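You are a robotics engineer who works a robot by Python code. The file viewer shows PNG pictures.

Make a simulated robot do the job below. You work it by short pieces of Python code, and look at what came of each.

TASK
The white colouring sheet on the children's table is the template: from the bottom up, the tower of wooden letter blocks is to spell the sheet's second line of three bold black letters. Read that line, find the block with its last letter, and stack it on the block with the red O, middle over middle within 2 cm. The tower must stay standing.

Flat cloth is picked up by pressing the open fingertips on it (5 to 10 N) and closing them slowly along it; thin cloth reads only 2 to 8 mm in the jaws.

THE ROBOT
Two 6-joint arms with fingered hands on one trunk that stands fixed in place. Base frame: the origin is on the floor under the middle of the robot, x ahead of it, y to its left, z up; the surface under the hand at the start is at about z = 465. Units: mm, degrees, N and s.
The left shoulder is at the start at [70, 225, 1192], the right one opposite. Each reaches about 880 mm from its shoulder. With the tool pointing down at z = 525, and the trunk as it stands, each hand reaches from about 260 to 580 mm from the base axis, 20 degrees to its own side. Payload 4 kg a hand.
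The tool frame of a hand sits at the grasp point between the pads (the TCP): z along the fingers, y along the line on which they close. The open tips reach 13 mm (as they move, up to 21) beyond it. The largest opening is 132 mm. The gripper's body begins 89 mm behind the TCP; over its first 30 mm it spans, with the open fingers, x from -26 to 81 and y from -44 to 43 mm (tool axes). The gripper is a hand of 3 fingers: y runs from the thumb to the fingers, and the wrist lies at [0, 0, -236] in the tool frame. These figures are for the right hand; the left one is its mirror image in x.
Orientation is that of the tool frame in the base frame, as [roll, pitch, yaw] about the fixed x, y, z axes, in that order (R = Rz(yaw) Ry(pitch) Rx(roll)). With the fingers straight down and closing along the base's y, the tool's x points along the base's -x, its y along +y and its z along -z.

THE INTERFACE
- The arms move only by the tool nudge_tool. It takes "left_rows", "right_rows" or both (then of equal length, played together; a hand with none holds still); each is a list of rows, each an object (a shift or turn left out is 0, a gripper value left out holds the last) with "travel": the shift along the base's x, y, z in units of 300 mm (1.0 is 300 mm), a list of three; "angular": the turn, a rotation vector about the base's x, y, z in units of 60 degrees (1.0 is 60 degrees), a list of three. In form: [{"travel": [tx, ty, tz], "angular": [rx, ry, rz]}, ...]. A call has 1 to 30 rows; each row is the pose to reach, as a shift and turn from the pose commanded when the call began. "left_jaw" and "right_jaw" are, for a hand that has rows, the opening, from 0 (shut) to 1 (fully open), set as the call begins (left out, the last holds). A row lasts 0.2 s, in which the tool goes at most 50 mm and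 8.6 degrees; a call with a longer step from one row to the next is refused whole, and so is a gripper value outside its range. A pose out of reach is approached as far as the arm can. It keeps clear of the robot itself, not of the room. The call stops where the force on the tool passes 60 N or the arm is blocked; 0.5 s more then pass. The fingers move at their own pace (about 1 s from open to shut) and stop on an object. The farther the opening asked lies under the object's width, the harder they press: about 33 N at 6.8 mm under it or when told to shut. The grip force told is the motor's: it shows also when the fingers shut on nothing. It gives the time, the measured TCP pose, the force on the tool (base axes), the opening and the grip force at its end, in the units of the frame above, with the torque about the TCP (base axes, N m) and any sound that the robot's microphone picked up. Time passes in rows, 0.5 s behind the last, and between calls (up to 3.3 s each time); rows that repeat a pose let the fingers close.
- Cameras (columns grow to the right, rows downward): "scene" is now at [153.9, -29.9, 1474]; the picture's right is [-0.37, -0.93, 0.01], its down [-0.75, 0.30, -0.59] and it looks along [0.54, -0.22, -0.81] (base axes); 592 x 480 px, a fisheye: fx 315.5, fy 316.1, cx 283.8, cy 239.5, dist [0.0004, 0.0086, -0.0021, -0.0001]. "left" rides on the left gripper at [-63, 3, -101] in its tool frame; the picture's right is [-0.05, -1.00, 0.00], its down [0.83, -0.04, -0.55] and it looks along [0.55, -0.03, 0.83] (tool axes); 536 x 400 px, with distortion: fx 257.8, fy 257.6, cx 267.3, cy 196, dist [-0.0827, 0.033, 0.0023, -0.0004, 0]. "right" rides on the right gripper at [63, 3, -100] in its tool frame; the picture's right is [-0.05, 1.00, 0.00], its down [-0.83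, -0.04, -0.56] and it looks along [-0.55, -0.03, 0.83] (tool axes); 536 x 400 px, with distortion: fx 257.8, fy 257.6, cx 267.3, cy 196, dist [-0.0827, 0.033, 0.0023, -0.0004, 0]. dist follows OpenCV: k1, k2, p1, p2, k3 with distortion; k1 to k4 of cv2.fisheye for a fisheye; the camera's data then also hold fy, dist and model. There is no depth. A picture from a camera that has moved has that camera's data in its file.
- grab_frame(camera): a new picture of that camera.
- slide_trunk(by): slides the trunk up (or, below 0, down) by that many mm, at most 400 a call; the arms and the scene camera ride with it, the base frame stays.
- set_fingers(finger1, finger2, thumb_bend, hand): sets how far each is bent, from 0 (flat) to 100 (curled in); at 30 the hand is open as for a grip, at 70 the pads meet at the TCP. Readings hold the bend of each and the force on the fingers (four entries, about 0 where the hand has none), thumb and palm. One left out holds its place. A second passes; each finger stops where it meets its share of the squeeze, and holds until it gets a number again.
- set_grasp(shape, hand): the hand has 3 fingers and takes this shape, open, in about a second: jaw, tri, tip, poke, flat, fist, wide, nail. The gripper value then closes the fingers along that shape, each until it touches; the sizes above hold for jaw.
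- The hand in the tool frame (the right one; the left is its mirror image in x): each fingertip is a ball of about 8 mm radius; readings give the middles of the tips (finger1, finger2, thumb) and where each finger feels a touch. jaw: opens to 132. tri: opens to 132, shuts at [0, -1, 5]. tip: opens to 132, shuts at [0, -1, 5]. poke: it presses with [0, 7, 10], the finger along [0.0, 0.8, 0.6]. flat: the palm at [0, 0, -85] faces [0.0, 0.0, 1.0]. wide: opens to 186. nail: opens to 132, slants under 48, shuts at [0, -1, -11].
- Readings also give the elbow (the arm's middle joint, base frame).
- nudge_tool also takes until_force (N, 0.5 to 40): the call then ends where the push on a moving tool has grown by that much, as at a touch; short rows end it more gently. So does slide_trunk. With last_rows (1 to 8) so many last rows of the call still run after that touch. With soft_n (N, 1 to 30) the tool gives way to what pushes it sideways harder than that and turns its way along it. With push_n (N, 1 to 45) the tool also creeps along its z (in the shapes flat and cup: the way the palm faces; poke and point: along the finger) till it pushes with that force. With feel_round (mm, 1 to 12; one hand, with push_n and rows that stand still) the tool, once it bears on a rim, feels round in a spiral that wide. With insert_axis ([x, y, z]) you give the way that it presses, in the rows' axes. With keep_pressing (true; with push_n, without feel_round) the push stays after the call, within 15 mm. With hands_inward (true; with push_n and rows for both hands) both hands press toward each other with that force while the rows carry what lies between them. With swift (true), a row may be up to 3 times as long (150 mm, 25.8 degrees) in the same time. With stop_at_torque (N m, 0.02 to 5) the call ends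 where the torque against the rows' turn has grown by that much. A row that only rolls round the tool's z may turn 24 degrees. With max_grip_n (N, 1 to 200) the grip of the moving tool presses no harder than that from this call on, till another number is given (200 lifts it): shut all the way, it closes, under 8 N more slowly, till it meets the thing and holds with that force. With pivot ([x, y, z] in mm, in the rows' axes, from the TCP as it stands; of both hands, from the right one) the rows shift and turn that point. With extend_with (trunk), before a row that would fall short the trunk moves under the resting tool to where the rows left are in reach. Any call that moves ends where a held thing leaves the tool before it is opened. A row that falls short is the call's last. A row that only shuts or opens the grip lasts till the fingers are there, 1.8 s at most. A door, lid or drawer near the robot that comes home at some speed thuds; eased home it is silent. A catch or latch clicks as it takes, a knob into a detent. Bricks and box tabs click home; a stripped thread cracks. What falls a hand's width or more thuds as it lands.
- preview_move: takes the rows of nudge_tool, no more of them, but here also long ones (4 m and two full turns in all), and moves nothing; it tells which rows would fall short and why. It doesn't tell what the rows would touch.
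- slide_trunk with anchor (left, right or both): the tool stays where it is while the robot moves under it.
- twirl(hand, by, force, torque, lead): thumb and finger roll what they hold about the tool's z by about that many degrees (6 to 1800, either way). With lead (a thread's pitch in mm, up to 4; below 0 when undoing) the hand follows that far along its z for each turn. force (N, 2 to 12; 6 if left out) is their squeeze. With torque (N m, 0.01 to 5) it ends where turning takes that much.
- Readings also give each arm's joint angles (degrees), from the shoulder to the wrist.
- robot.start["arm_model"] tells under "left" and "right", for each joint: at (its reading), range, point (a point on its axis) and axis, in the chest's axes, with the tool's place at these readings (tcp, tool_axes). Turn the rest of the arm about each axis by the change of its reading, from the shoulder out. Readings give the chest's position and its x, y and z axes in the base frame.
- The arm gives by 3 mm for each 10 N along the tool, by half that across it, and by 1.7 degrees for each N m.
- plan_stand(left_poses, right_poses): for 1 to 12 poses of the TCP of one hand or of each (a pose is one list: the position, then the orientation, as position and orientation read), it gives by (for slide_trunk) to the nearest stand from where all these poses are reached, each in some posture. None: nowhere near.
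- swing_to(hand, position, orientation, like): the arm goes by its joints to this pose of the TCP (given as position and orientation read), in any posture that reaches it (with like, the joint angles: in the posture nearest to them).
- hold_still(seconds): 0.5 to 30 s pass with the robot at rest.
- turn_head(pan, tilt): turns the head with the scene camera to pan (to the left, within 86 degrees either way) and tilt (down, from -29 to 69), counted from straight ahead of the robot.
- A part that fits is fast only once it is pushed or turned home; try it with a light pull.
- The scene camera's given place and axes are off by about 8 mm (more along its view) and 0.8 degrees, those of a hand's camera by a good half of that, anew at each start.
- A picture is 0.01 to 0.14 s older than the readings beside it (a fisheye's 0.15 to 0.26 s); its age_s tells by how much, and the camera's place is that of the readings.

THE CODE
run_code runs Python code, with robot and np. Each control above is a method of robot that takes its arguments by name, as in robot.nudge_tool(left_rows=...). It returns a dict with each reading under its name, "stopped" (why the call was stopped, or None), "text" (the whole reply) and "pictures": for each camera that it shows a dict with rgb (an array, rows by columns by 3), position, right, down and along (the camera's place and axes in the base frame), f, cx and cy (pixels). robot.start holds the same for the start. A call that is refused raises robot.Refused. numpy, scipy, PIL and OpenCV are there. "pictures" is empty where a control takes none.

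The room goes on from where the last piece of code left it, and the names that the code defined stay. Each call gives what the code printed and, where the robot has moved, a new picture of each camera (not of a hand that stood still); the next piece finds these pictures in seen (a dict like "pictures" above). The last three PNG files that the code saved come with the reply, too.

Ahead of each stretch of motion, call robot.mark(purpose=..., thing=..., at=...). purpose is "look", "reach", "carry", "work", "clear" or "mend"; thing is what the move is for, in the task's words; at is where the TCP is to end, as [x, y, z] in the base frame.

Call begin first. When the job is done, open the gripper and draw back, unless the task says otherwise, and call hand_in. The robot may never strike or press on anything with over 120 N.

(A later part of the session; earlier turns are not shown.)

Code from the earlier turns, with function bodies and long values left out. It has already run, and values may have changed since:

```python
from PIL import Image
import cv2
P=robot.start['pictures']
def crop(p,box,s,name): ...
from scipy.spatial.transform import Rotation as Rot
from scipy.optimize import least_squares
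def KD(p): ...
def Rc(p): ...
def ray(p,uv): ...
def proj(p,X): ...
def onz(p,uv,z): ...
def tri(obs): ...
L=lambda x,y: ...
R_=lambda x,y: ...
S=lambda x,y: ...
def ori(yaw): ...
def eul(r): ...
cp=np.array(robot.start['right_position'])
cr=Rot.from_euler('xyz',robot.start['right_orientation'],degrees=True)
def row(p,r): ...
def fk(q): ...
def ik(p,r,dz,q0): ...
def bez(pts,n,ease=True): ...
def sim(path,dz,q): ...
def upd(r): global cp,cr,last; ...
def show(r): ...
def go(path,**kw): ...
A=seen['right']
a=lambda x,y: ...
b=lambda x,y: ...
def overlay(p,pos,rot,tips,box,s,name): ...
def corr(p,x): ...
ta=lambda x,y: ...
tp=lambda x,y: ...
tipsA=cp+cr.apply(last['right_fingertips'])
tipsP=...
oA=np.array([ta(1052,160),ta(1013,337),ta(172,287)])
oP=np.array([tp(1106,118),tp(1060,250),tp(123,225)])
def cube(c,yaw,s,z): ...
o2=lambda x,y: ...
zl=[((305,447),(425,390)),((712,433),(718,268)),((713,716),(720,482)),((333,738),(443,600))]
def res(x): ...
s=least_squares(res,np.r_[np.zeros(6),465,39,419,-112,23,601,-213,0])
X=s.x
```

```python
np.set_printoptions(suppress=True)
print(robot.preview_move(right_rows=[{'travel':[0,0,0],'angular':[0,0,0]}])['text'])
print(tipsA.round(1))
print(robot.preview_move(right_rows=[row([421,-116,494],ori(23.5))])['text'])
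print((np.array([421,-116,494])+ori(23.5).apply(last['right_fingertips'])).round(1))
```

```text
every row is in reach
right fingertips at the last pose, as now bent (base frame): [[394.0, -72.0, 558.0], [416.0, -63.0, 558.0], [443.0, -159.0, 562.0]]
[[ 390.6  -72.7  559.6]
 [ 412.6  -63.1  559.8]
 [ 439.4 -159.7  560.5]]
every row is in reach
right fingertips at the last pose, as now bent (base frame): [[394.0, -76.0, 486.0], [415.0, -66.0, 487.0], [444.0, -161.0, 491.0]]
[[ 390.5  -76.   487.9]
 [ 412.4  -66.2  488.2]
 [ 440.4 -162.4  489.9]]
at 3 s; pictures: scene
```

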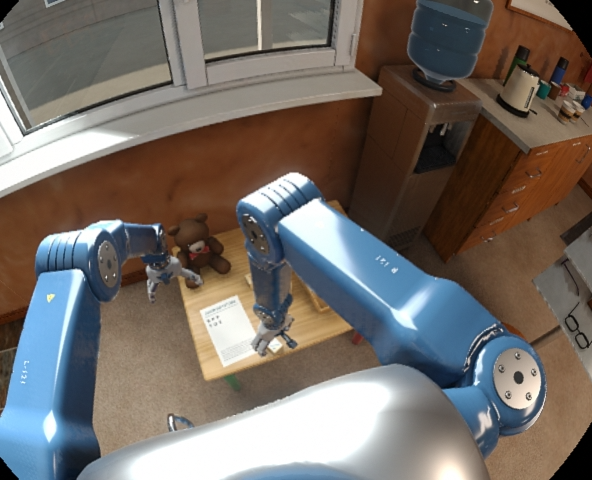

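```python
robot.mark(purpose='reach',thing='block with the Z',at=[421,-116,494])
cp=cp+np.array([1.5,0.3,0]); cr=ori(22.8)
r=go(bez([list(cp)+[22.8],[421,-116,535,23.5],[421,-116,494,23.5]],5))
```

```text
{'stopped': None, 'time_s': 5.3, 'left_position': [619.3, 114.2, 662.8], 'right_position': [422.8, -115.7, 493.8], 'right_orientation': [179.7, -0.4, -156.6], 'right_force': [0.8, 0.2, 0.1], 'right_torque': [-0.01, 0.0, 0.0], 'right_opening': 80.9, 'right_grip_force': 0.2, 'right_shape': 'jaw', 'right_bend': [45.0, 45.0, 46.0], 'right_finger forces': [0.0, 0.1, 0.0, 0.0, 0.0, 0.0], 'right_fingertips': [[12.0, 48.8, 6.1], [-12.0, 49.1, 5.8], [0.7, -50.3, 4.1]], 'right_joint angles': [76.0, -14.1, 0.0, 72.7, -49.0, -4.7, -50.8], 'right_elbow': [364.5, -143.1, 1056.8], "right joints allow a turn about the tool's z of": [230.0, -120.0], 'chest position': [21.3, 1.3, 1158.0]}
at 5 s; pictures: scene, right
```

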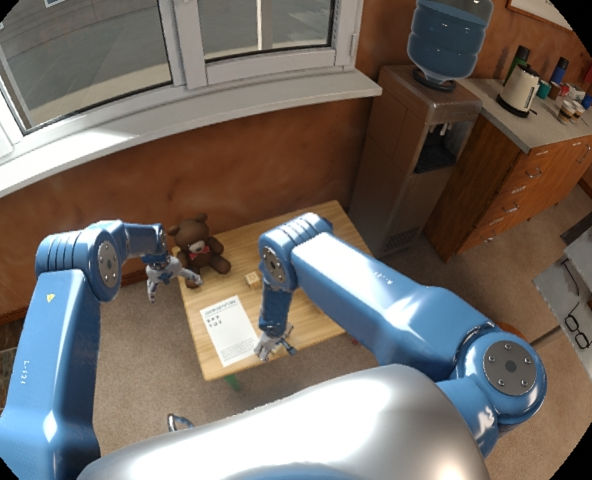

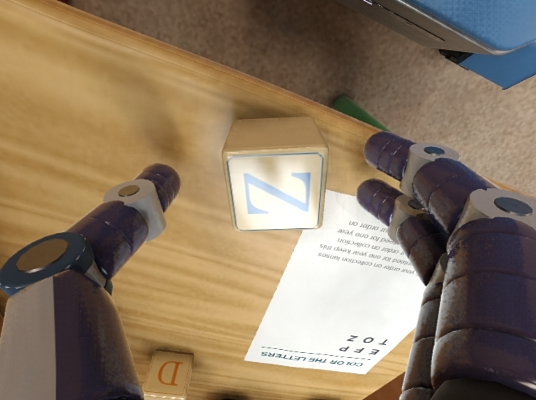

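```python
B=seen['right'];Bc=corr(B,X)
crop(B,(205,105,345,245),7,'r.png')
print(proj(Bc,cube(X[8:10],X[10],X[7],X[6]+X[7])).round(1),proj(Bc,cube(X[8:10],X[10],X[7],X[6])).round(1))
c=np.array([onz(Bc,q,505.7) for q in [(222,150),(329,146),(322,230),(233,232)]]);print(c.round(1),c.mean(0))
```

```text
[[217.6 153.6]
 [324.  148.8]
 [318.1 230.4]
 [231.1 233.5]] [[230.9 121.5]
 [309.6 117.7]
 [307.3 185.3]
 [239.4 188.1]]
[[ 409.3 -140.4  505.7]
 [ 394.3 -105.4  505.7]
 [ 430.2  -89.7  505.7]
 [ 445.1 -125.7  505.7]] [ 419.73962672 -115.28818821  505.7       ]
at 5 s; pictures: r.png
```

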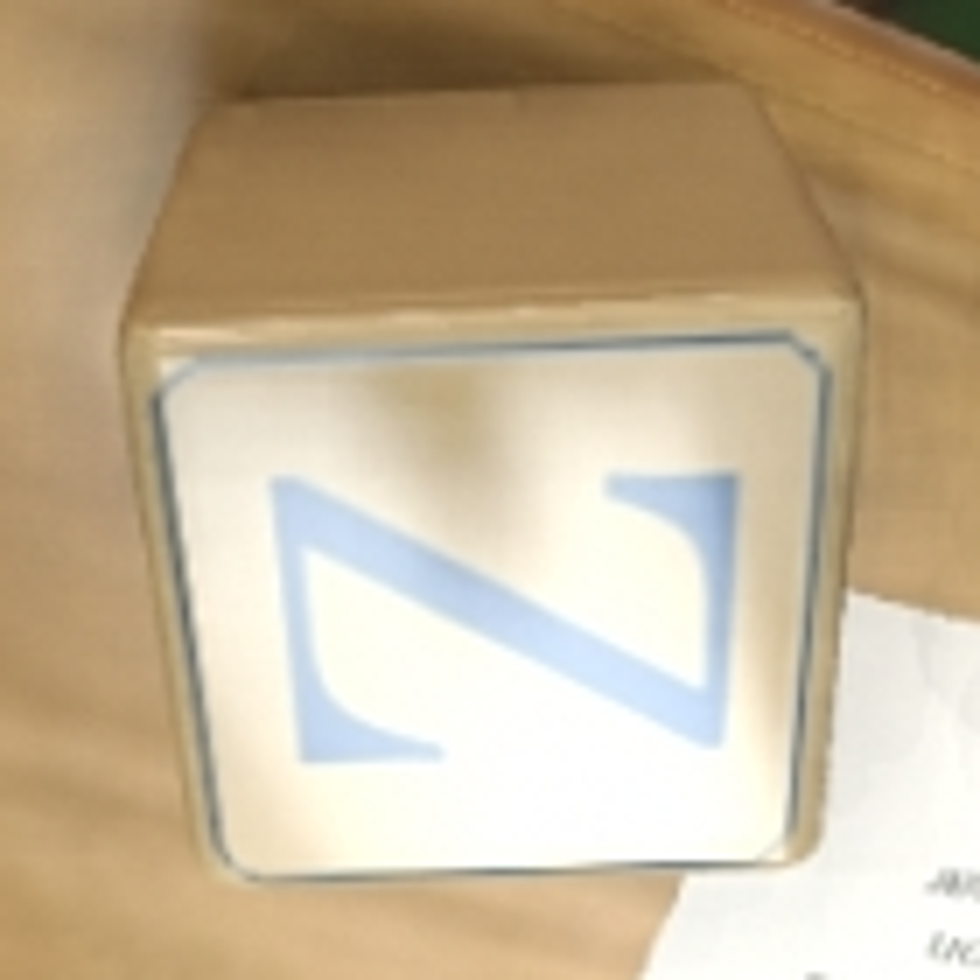

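```python
robot.mark(purpose='reach',thing='block with the Z',at=[420.5,-116,494])
r=robot.nudge_tool(right_rows=[{'travel':[-2.3/300,-0.3/300,0],'angular':[0,0,0]}]*4,right_jaw=0.0,max_grip_n=12);upd(r);show(r)
```

```text
{'stopped': None, 'time_s': 6.6, 'left_position': [619.4, 114.2, 662.8], 'right_position': [421.3, -115.7, 493.8], 'right_orientation': [179.7, -0.5, -156.6], 'right_force': [0.1, 0.0, -0.6], 'right_mean force': [-0.13, -0.06, 0.06], 'right_torque': [0.01, 0.03, -0.01], 'right_opening': 53.7, 'right_grip_force': 0.0, 'right_shape': 'jaw', 'right_bend': [53.0, 53.0, 54.0], 'right_finger forces': [0.1, 0.0, 0.0, 0.1, 0.0, 0.1], 'right_fingertips': [[12.2, 35.1, 5.7], [-11.7, 34.5, 5.5], [0.3, -36.4, 3.9]], 'right_joint angles': [75.9, -14.2, 0.0, 73.1, -52.8, -4.5, -46.9], 'right_elbow': [364.5, -143.1, 1056.8], "right joints allow a turn about the tool's z of": [230.0, -130.0], 'chest position': [21.4, 1.3, 1158.0]}
at 7 s; pictures: scene, right
```

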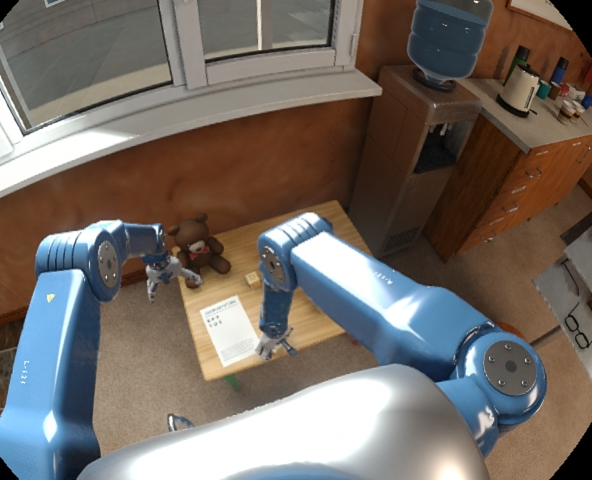

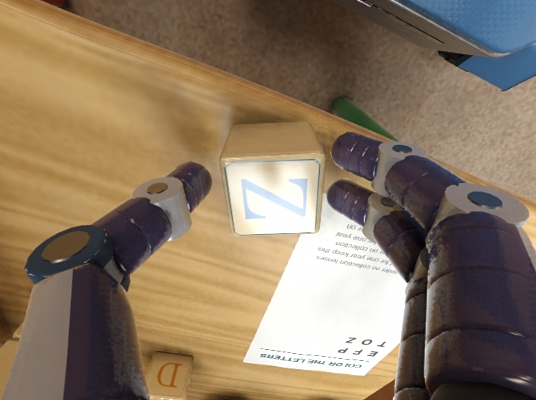

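```python
r=robot.hold_still(seconds=0.5);upd(r);show(r)
```

```text
{'stopped': None, 'time_s': 7.6, 'left_position': [619.4, 114.1, 662.8], 'right_position': [421.4, -115.7, 493.7], 'right_orientation': [179.7, -0.5, -156.6], 'right_force': [-0.1, 0.2, 0.1], 'right_mean force': [0.31, 0.33, 0.1], 'right_torque': [-0.03, -0.01, 0.02], 'right_opening': 36.6, 'right_grip_force': 12.1, 'right_shape': 'jaw', 'right_bend': [60.0, 60.0, 59.0], 'right_finger forces': [4.4, 4.3, 0.0, 0.0, 8.5, 0.0], 'right_fingertips': [[11.7, 24.6, 4.2], [-12.1, 25.4, 4.4], [0.1, -26.3, 2.9]], 'right_touch': [[11.8, 19.3, 4.4], [-11.9, 19.4, 5.1], [0.1, -20.9, 3.9]], 'right_joint angles': [75.9, -14.2, 0.0, 73.1, -52.7, -4.5, -46.9], 'right_elbow': [364.5, -143.1, 1056.8], 'chest position': [22.8, -0.1, 1156.9]}
at 8 s; pictures: scene, right
```

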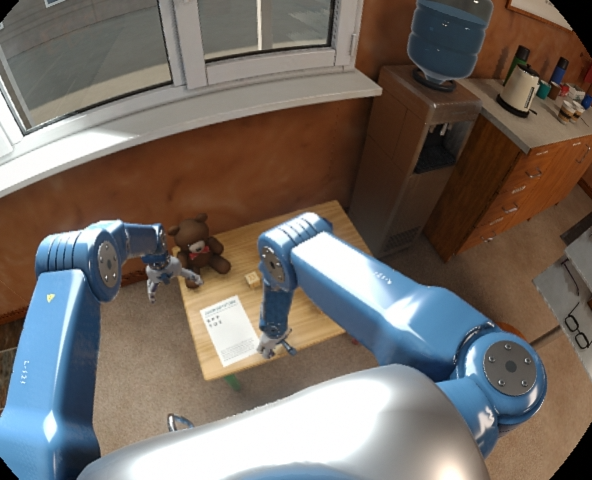

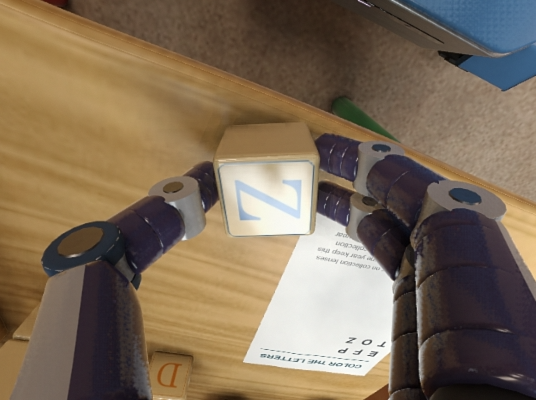

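```python
G=seen['right'];gp,gr=cp.copy(),cr
robot.mark(purpose='carry',thing='block with the Z',at=[601,-216,604])
cp=cp+np.array([-0.7,-0.2,0])
path=bez([list(cp)+[23.4],[424,-116,590,23.4],[520,-172,630,7],[601,-216,604,0.3]],12)
r=go(path)
```

```text
{'stopped': None, 'time_s': 10.4, 'left_position': [619.6, 114.1, 662.8], 'right_position': [600.4, -217.3, 604.3], 'right_orientation': [-178.6, 1.3, -179.6], 'right_force': [-0.6, 0.9, -0.4], 'right_torque': [-0.02, -0.01, 0.02], 'right_opening': 35.9, 'right_grip_force': 12.4, 'right_shape': 'jaw', 'right_bend': [59.0, 59.0, 59.0], 'right_finger forces': [5.6, 5.6, 0.1, 0.0, 11.3, 0.0], 'right_fingertips': [[11.7, 24.6, 4.2], [-11.9, 26.2, 4.6], [0.6, -26.5, 4.3]], 'right_touch': [[11.2, 20.0, 5.3], [-11.8, 19.8, 5.1], [-0.4, -19.6, 3.7]], 'right_joint angles': [86.6, -1.5, 0.0, 55.8, -3.3, -28.6, -86.0], 'right_elbow': [391.1, -217.8, 1109.9], "right joints allow a turn about the tool's z of": [260.0, -80.0], 'chest position': [23.0, -0.2, 1156.9]}
at 10 s; pictures: scene, right
```

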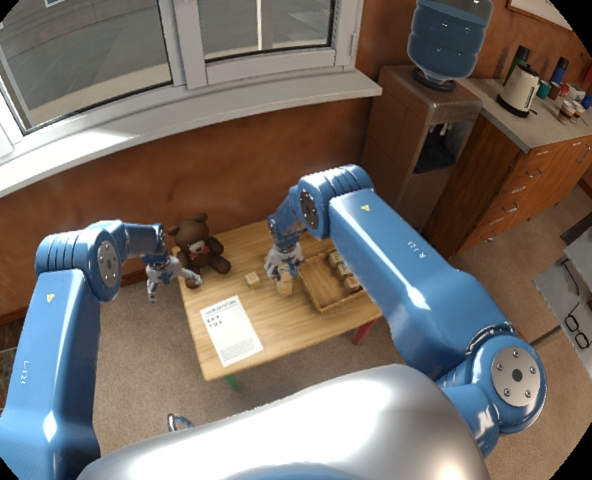

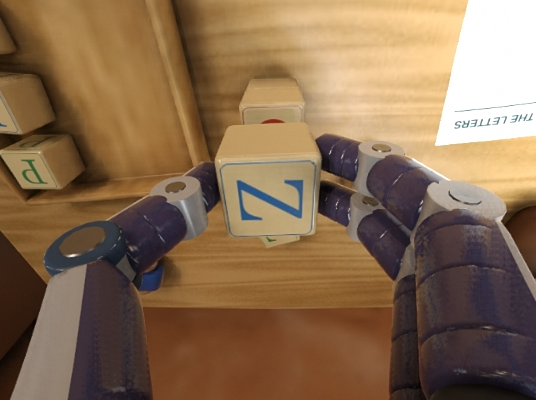

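```python
r2=robot.grab_frame(camera='right');H=r2['pictures']['right'];Hc=corr(H,X)
print({a_:b_ for a_,b_ in H.items() if a_!='rgb'}); print(seen['right']['position'],seen['right']['along'])
crop(H,(205,65,335,250),6,'r.png')
crop(G,(205,65,335,250),6,'r2.png')
print(proj(Hc,cube(X[11:13],X[13],X[7],X[6]+2*X[7])).round(1),proj(Hc,cube(X[11:13],X[13],X[7],X[6])).round(1))
print(robot.preview_move(right_rows=[{'travel':[0,0,0],'angular':[0,0,0]}])['text'])
print((cp+cr.apply(last['right_fingertips'])).round(1))
```

```text
{'position': array([ 536.3, -211.5,  703.2]), 'right': array([ 0.045 ,  0.9987, -0.0236]), 'down': array([ 0.8187, -0.0234,  0.5738]), 'along': array([ 0.5724, -0.0452, -0.8187]), 'f': 257.8, 'cx': 267.3, 'cy': 196.0, 'fy': 257.6, 'dist': array([-0.0827,  0.033 ,  0.0023, -0.0004,  0.    ]), 'model': 'radial', 'age_s': 0.027}
[ 536.3 -211.5  703.2] [ 0.5724 -0.0452 -0.8187]
[[239.  105.2]
 [303.1 102.9]
 [301.4 160.3]
 [244.8 161.7]] [[250.2  80.3]
 [295.3  78.6]
 [294.8 122.2]
 [253.4 123.5]]
every row is in reach
right fingertips at the last pose, as now bent (base frame): [[588.0, -191.0, 598.0], [612.0, -190.0, 599.0], [601.0, -242.0, 601.0]]
[[ 588.6 -192.9  599.2]
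 [ 612.2 -191.1  599.3]
 [ 600.1 -243.9  600.6]]
at 10 s; pictures: scene, r.png, r2.png
```

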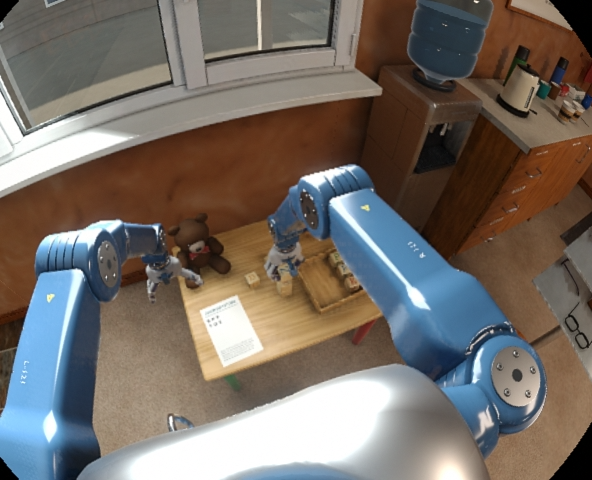

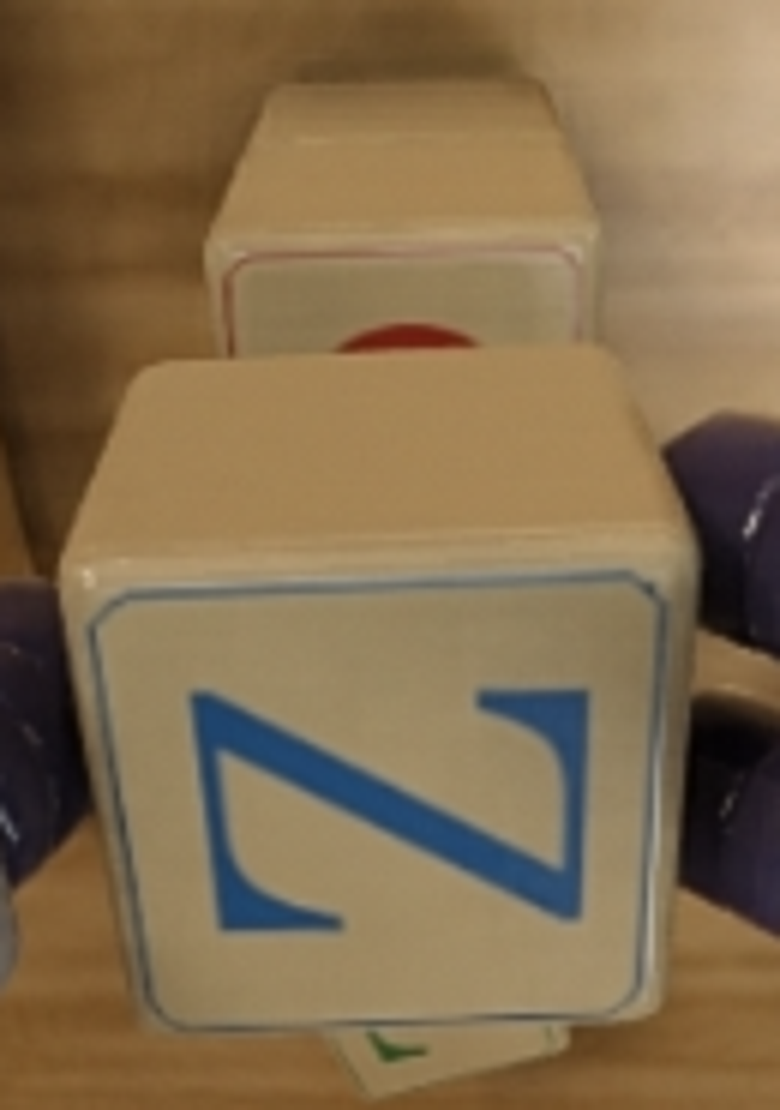

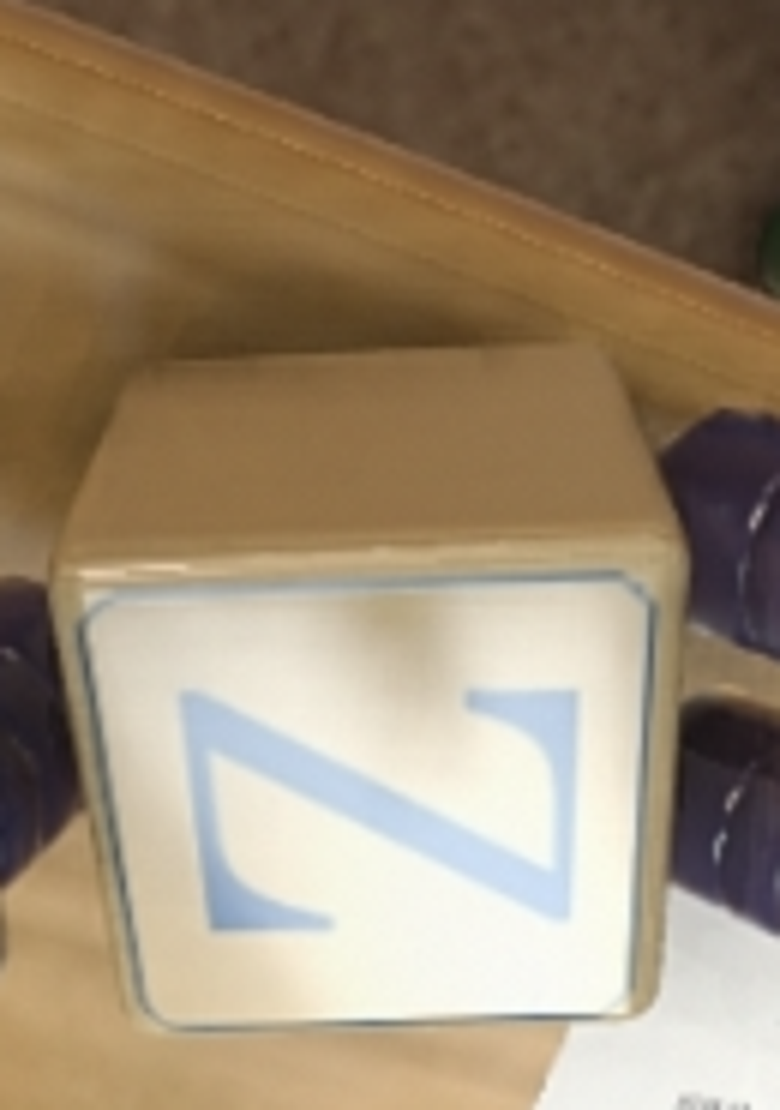

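```python
h=lambda x,y:(205+x/6-.5,65+y/6-.5)
Gc=corr(G,X)
zc=np.array([onz(Gc,h(*q),505.7) for q in [(50,565),(688,535),(658,1020),(130,1040)]]);print(zc.round(1))
cb=zc.mean(0);cb[2]=467.4
off=gr.inv().apply(cb-gp);print('bottom middle in tool',off.round(1))
oe=np.array([onz(Hc,h(*q),544) for q in [(203,238),(602,226)]]);print(oe.round(1))
oc=oe.mean(0)+[19.1,0,0];print('O',oc)
Rt=Rot.from_euler('z',-23.2,degrees=True)*gr
tgt=oc-Rt.apply(off)+[0,-0.4,0];print('target',tgt.round(1),eul(Rt))
def rowR(p,r): return {'travel':list((np.array(p)-cp)/300),'angular':list((r*cr.inv()).as_rotvec(degrees=True)/60)}
robot.mark(purpose='carry',thing='block with the Z onto the block with the red O',at=list(tgt.round(1)))
dR=(Rt*cr.inv()).as_rotvec()
rows=[rowR(cp+(np.array([tgt[0],tgt[1],tgt[2]+9])-cp)*s,Rot.from_rotvec(dR*s)*cr) for s in (0.35,0.75,1)]
r=robot.nudge_tool(right_rows=rows);upd(r);show(r)
print('bottom now',(cp+cr.apply(off)).round(1))
```

```text
[[ 412.6 -141.7  505.7]
 [ 397.  -106.1  505.7]
 [ 432.6  -90.4  505.7]
 [ 448.5 -126.5  505.7]]
bottom middle in tool [-1.2 -1.1 26.3]
[[ 581.5 -236.7  544. ]
 [ 581.5 -197.1  544. ]]
O [ 600.64774156 -216.89408185  544.        ]
target [ 599.7 -216.4  570.3] [np.float64(179.7), np.float64(-0.5), np.float64(-179.8)]
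{'stopped': None, 'time_s': 11.4, 'left_position': [619.5, 114.1, 662.8], 'right_position': [598.8, -215.6, 578.7], 'right_orientation': [179.3, -0.5, -179.5], 'right_force': [0.4, 0.2, -1.6], 'right_torque': [0.02, -0.02, 0.0], 'right_opening': 35.9, 'right_grip_force': 12.0, 'right_shape': 'jaw', 'right_bend': [59.0, 59.0, 59.0], 'right_finger forces': [5.6, 5.6, 0.0, 0.0, 11.2, 0.0], 'right_fingertips': [[11.7, 24.6, 4.2], [-11.9, 26.2, 4.6], [0.6, -26.5, 4.3]], 'right_touch': [[10.8, 20.1, 4.7], [-11.4, 20.8, 5.4], [-0.2, -19.5, 3.1]], 'right_joint angles': [80.1, -0.7, 0.0, 45.9, 1.0, -33.5, -90.6], 'right_elbow': [382.3, -223.2, 1072.6], "right joints allow a turn about the tool's z of": [260.0, -80.0], 'chest position': [22.9, -0.2, 1156.9]}
bottom now [ 599.8 -216.3  552.4]
at 11 s; pictures: scene, right
```

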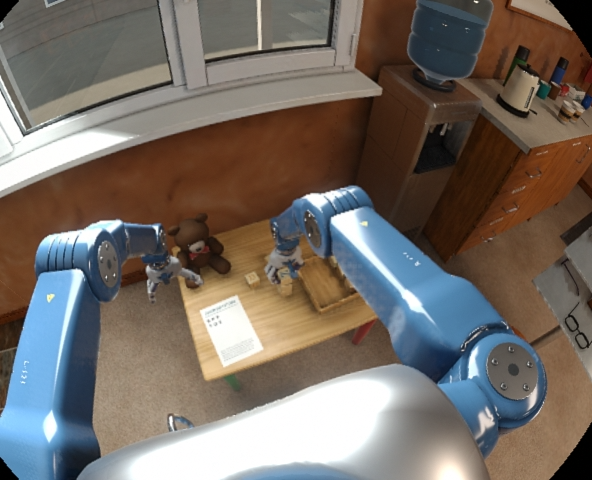

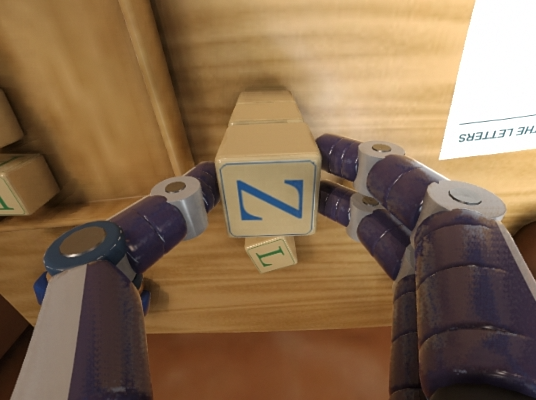

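```python
rows=[{'travel':[0.6/300,-0.8/300,-d/300],'angular':[0,0,0]} for d in (3,5.5,7.5,9,10.5,12,13.5,15)]
r=robot.nudge_tool(right_rows=rows,until_force=2.5);upd(r);show(r)
print('bottom now',(cp+cr.apply(off)).round(1))
```

```text
{'stopped': "stopped in row 5 (right hand): the force on the tool changed by as much as was asked; the commanded pose now lies on the row's line, as far along as the tool got", 'time_s': 12.8, 'left_position': [619.3, 114.2, 662.8], 'right_position': [600.7, -216.7, 574.1], 'right_orientation': [179.4, -0.6, -179.5], 'right_force': [0.2, -0.4, -1.6], 'right_torque': [0.02, -0.01, 0.0], 'right_opening': 35.9, 'right_grip_force': 12.1, 'right_shape': 'jaw', 'right_bend': [59.0, 59.0, 59.0], 'right_finger forces': [5.7, 5.7, 0.0, 0.0, 11.4, 0.0], 'right_fingertips': [[11.7, 24.6, 4.2], [-11.9, 26.2, 4.6], [0.6, -26.5, 4.3]], 'right_touch': [[11.8, 19.5, 4.6], [-12.4, 19.6, 5.4], [-0.2, -19.2, 3.7]], 'right_joint angles': [78.2, -0.6, 0.0, 42.7, 0.9, -35.0, -90.5], 'right_elbow': [379.9, -223.3, 1064.3], "right joints allow a turn about the tool's z of": [260.0, -80.0], 'chest position': [22.7, -0.1, 1156.9]}
bottom now [ 601.6 -217.5  547.8]
at 13 s; pictures: scene, right
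```

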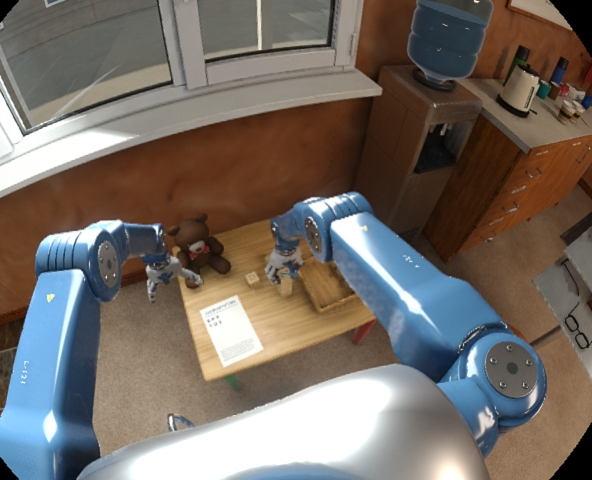

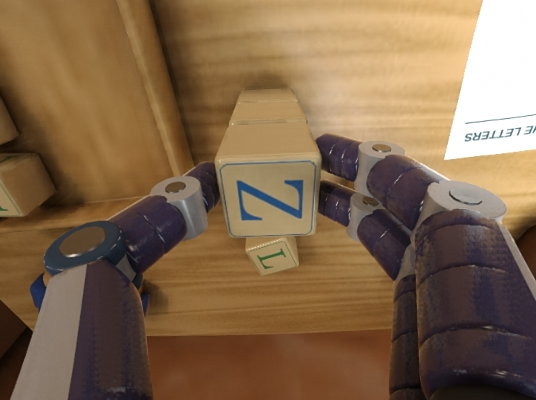

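```python
r=robot.hold_still(seconds=0.5);upd(r);show(r)
H2=robot.grab_frame(camera='right')['pictures']['right']
crop(H2,(205,75,335,175),9,'r.png')
crop(robot.grab_frame(camera='scene')['pictures']['scene'],(255,245,320,310),14,'s.png')
```

```text
{'stopped': None, 'time_s': 13.3, 'left_position': [619.4, 114.2, 662.9], 'right_position': [599.2, -216.4, 574.7], 'right_orientation': [179.3, -0.6, -179.6], 'right_force': [-0.5, -0.7, -0.4], 'right_mean force': [-0.13, 0.55, -0.34], 'right_torque': [-0.03, -0.01, 0.05], 'right_opening': 35.9, 'right_grip_force': 12.0, 'right_shape': 'jaw', 'right_bend': [59.0, 59.0, 59.0], 'right_finger forces': [5.7, 5.7, 0.0, 0.0, 11.4, 0.1], 'right_fingertips': [[11.7, 24.6, 4.2], [-11.9, 26.2, 4.6], [0.6, -26.5, 4.3]], 'right_touch': [[12.1, 20.0, 5.2], [-12.6, 19.9, 4.6], [0.0, -20.4, 3.6]], 'right_joint angles': [78.5, -0.6, 0.0, 43.3, 0.9, -34.7, -90.6], 'right_elbow': [381.2, -222.9, 1062.5], 'chest position': [22.7, -0.1, 1156.9]}
at 13 s; pictures: scene, r.png, s.png
```

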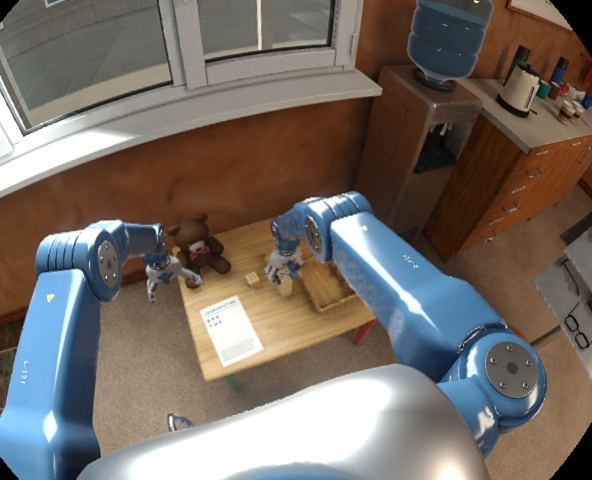

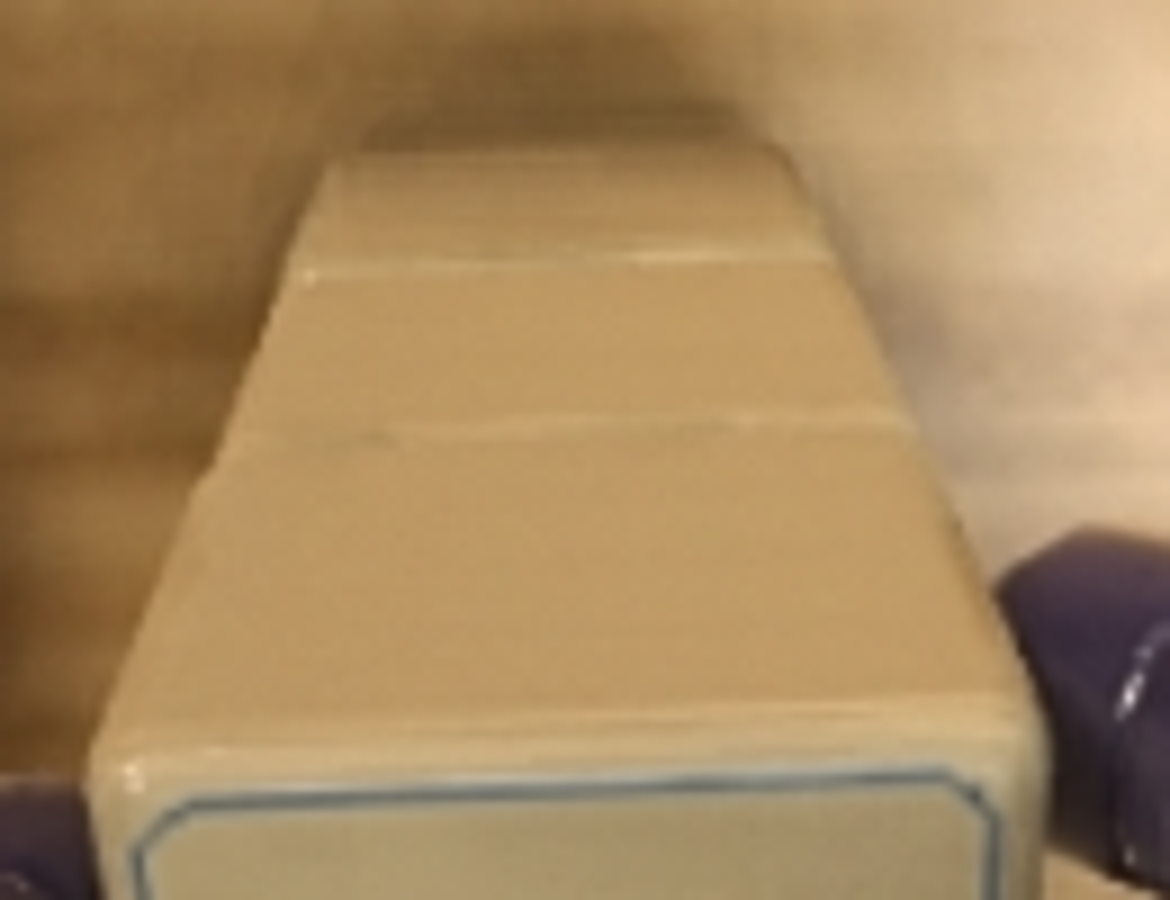

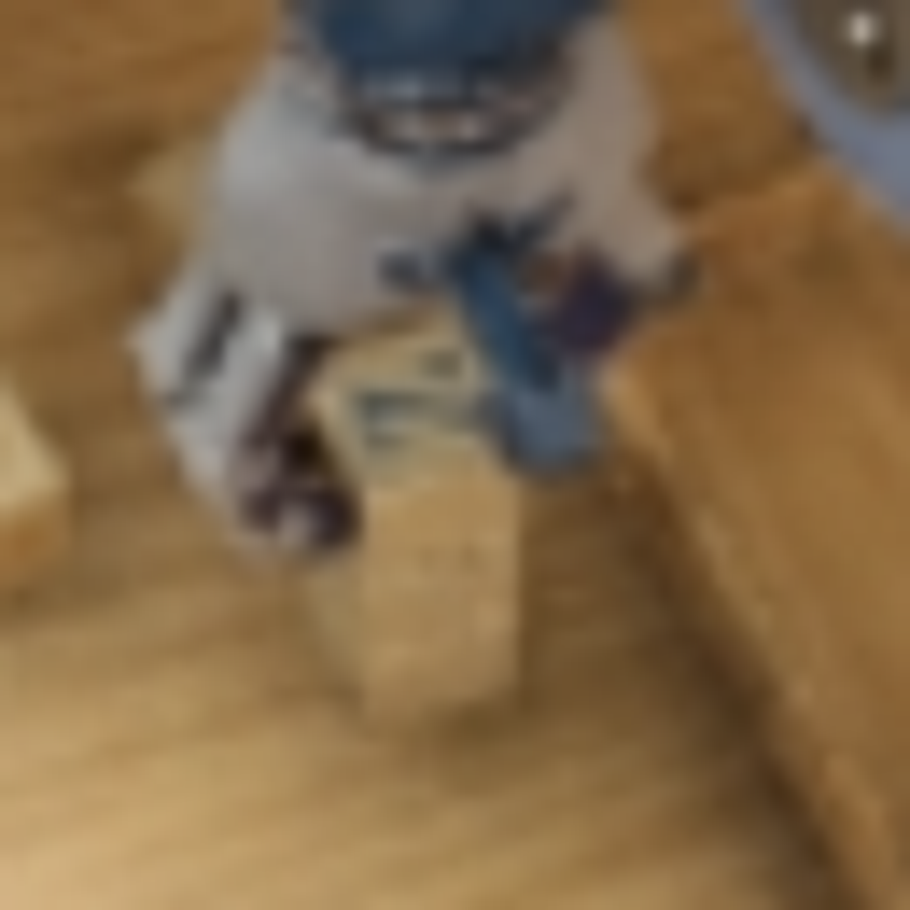

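```python
r=robot.nudge_tool(right_rows=[{'travel':[0,0,-1.3/300],'angular':[0,0,0]}]);upd(r);print(r['right_position'],r['right_force'],r['stopped'])
robot.mark(purpose='clear',thing='block with the Z',at=list(cp))
r=robot.nudge_tool(right_rows=[{'travel':[0,0,0],'angular':[0,0,0]}],right_jaw=0.65);upd(r);show(r)
```

```text
[601.6, -216.2, 572.6] [0.5, -1.2, 0.1] None
{'stopped': None, 'time_s': 15.2, 'left_position': [619.4, 114.2, 662.9], 'right_position': [601.7, -216.1, 571.0], 'right_orientation': [179.4, -0.6, -179.6], 'right_force': [0.0, -0.5, 0.6], 'right_mean force': [-0.23, -0.06, 0.68], 'right_torque': [-0.04, 0.02, -0.02], 'right_opening': 82.4, 'right_grip_force': 0.1, 'right_shape': 'jaw', 'right_bend': [44.0, 44.0, 46.0], 'right_finger forces': [0.0, 0.0, 0.0, 0.0, 0.0, 0.0], 'right_fingertips': [[12.8, 50.3, 5.4], [-12.1, 50.2, 3.8], [0.3, -51.8, 4.4]], 'right_joint angles': [77.9, -0.7, 0.0, 42.4, 0.9, -35.0, -90.5], 'right_elbow': [380.1, -219.9, 1059.8], "right joints allow a turn about the tool's z of": [260.0, -80.0], 'chest position': [22.2, -0.9, 1157.8]}
at 15 s; pictures: scene, right
```

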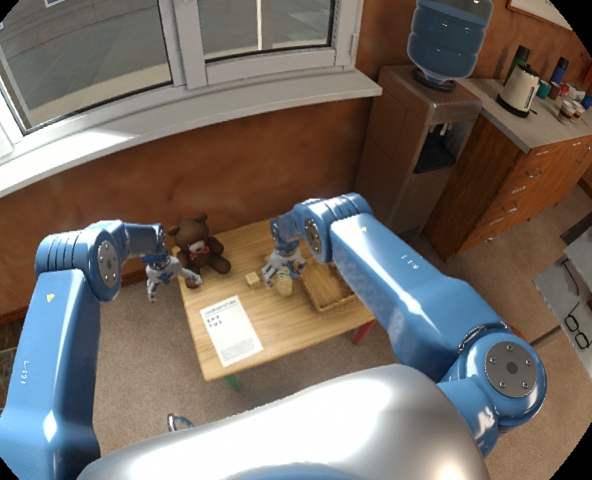

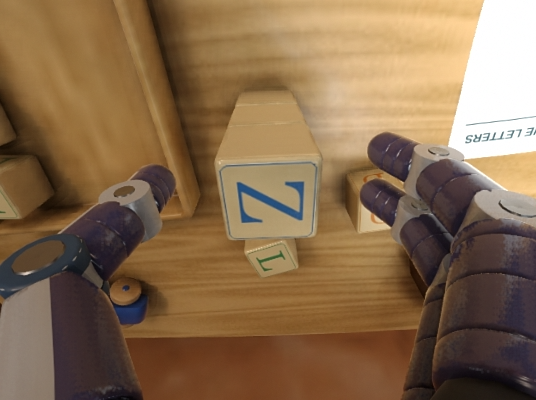

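```python
robot.mark(purpose='clear',thing='tower of letter blocks',at=[500,-310,685])
r=go(bez([list(cp)+[0.4],[601,-216,660,0.4],[580,-225,685,0.4],[500,-310,685,0.4]],10))
```

```text
{'stopped': None, 'time_s': 17.6, 'left_position': [619.3, 114.1, 662.9], 'right_position': [497.7, -310.6, 686.9], 'right_orientation': [179.5, 0.0, -179.5], 'right_force': [0.2, 0.1, 0.5], 'right_torque': [0.05, -0.01, -0.01], 'right_opening': 82.4, 'right_grip_force': 0.1, 'right_shape': 'jaw', 'right_bend': [44.0, 44.0, 46.0], 'right_finger forces': [0.1, 0.1, 0.0, 0.0, 0.1, 0.0], 'right_fingertips': [[11.8, 50.9, 4.5], [-11.6, 50.2, 5.2], [0.3, -51.8, 4.4]], 'right_joint angles': [109.4, 15.6, 0.0, 95.1, -18.7, -13.3, -87.0], 'right_elbow': [372.7, -313.4, 1233.0], "right joints allow a turn about the tool's z of": [260.0, -80.0], 'chest position': [22.1, -1.1, 1157.8]}
at 18 s; pictures: scene, right
```

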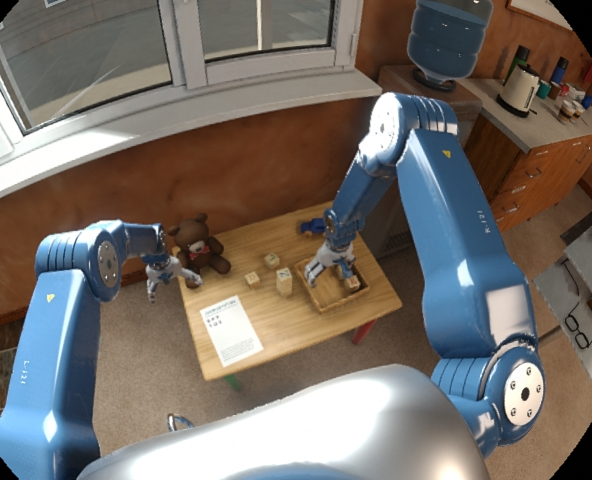

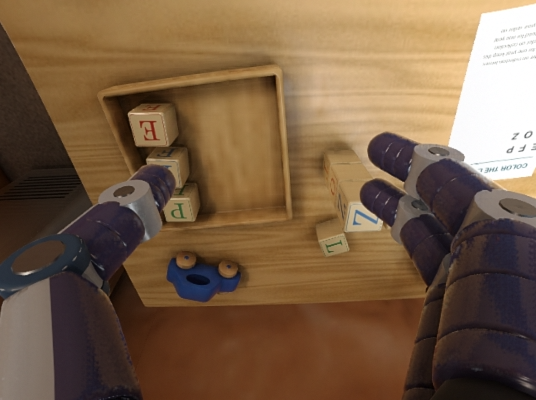

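```python
F=robot.grab_frame(camera='right')['pictures']['right'];Fc=corr(F,X)
crop(F,(305,135,405,265),8,'r.png')
crop(robot.grab_frame(camera='scene')['pictures']['scene'],(170,200,410,400),4,'s.png')
for z in (467,544,583): print(z,((proj(Fc,cube([601,-217],0.3,39,z))+.5-[305,135])*8).round())
```

```text
467 [[163. 118.]
 [395. 111.]
 [365. 316.]
 [146. 323.]]
544 [[272. 350.]
 [557. 341.]
 [507. 573.]
 [242. 582.]]
583 [[348. 514.]
 [669. 502.]
 [603. 749.]
 [308. 761.]]
at 18 s; pictures: r.png, s.png
```

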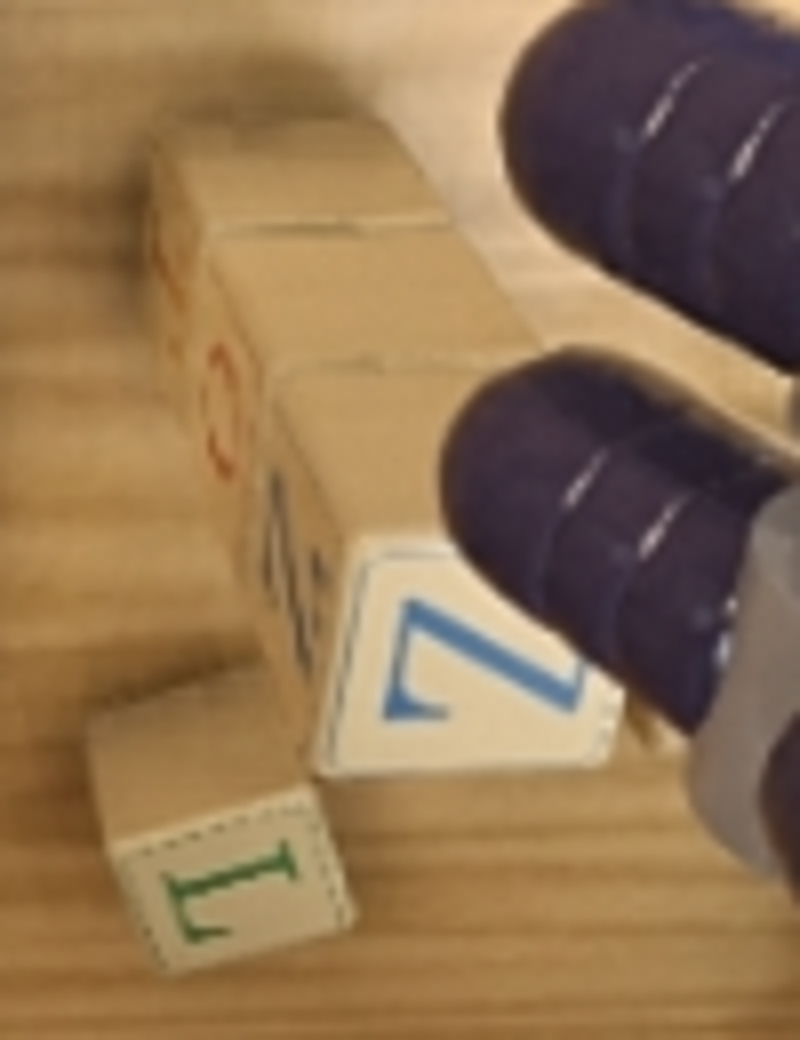

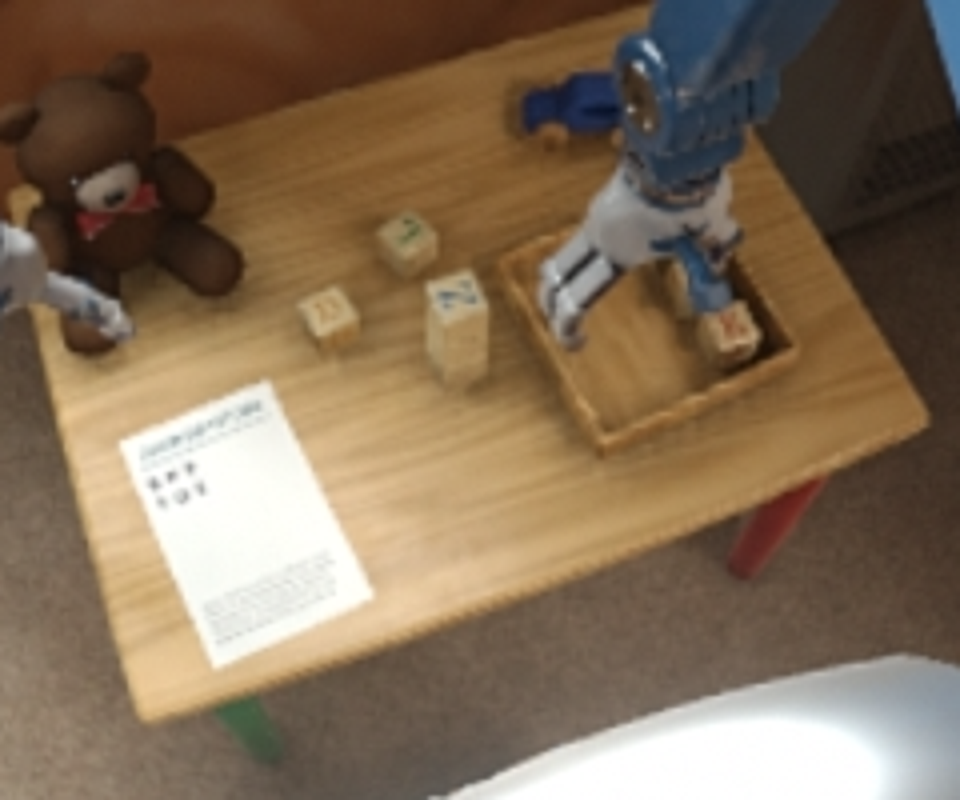

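Request:
hand_in()

```text
Handed in.
```

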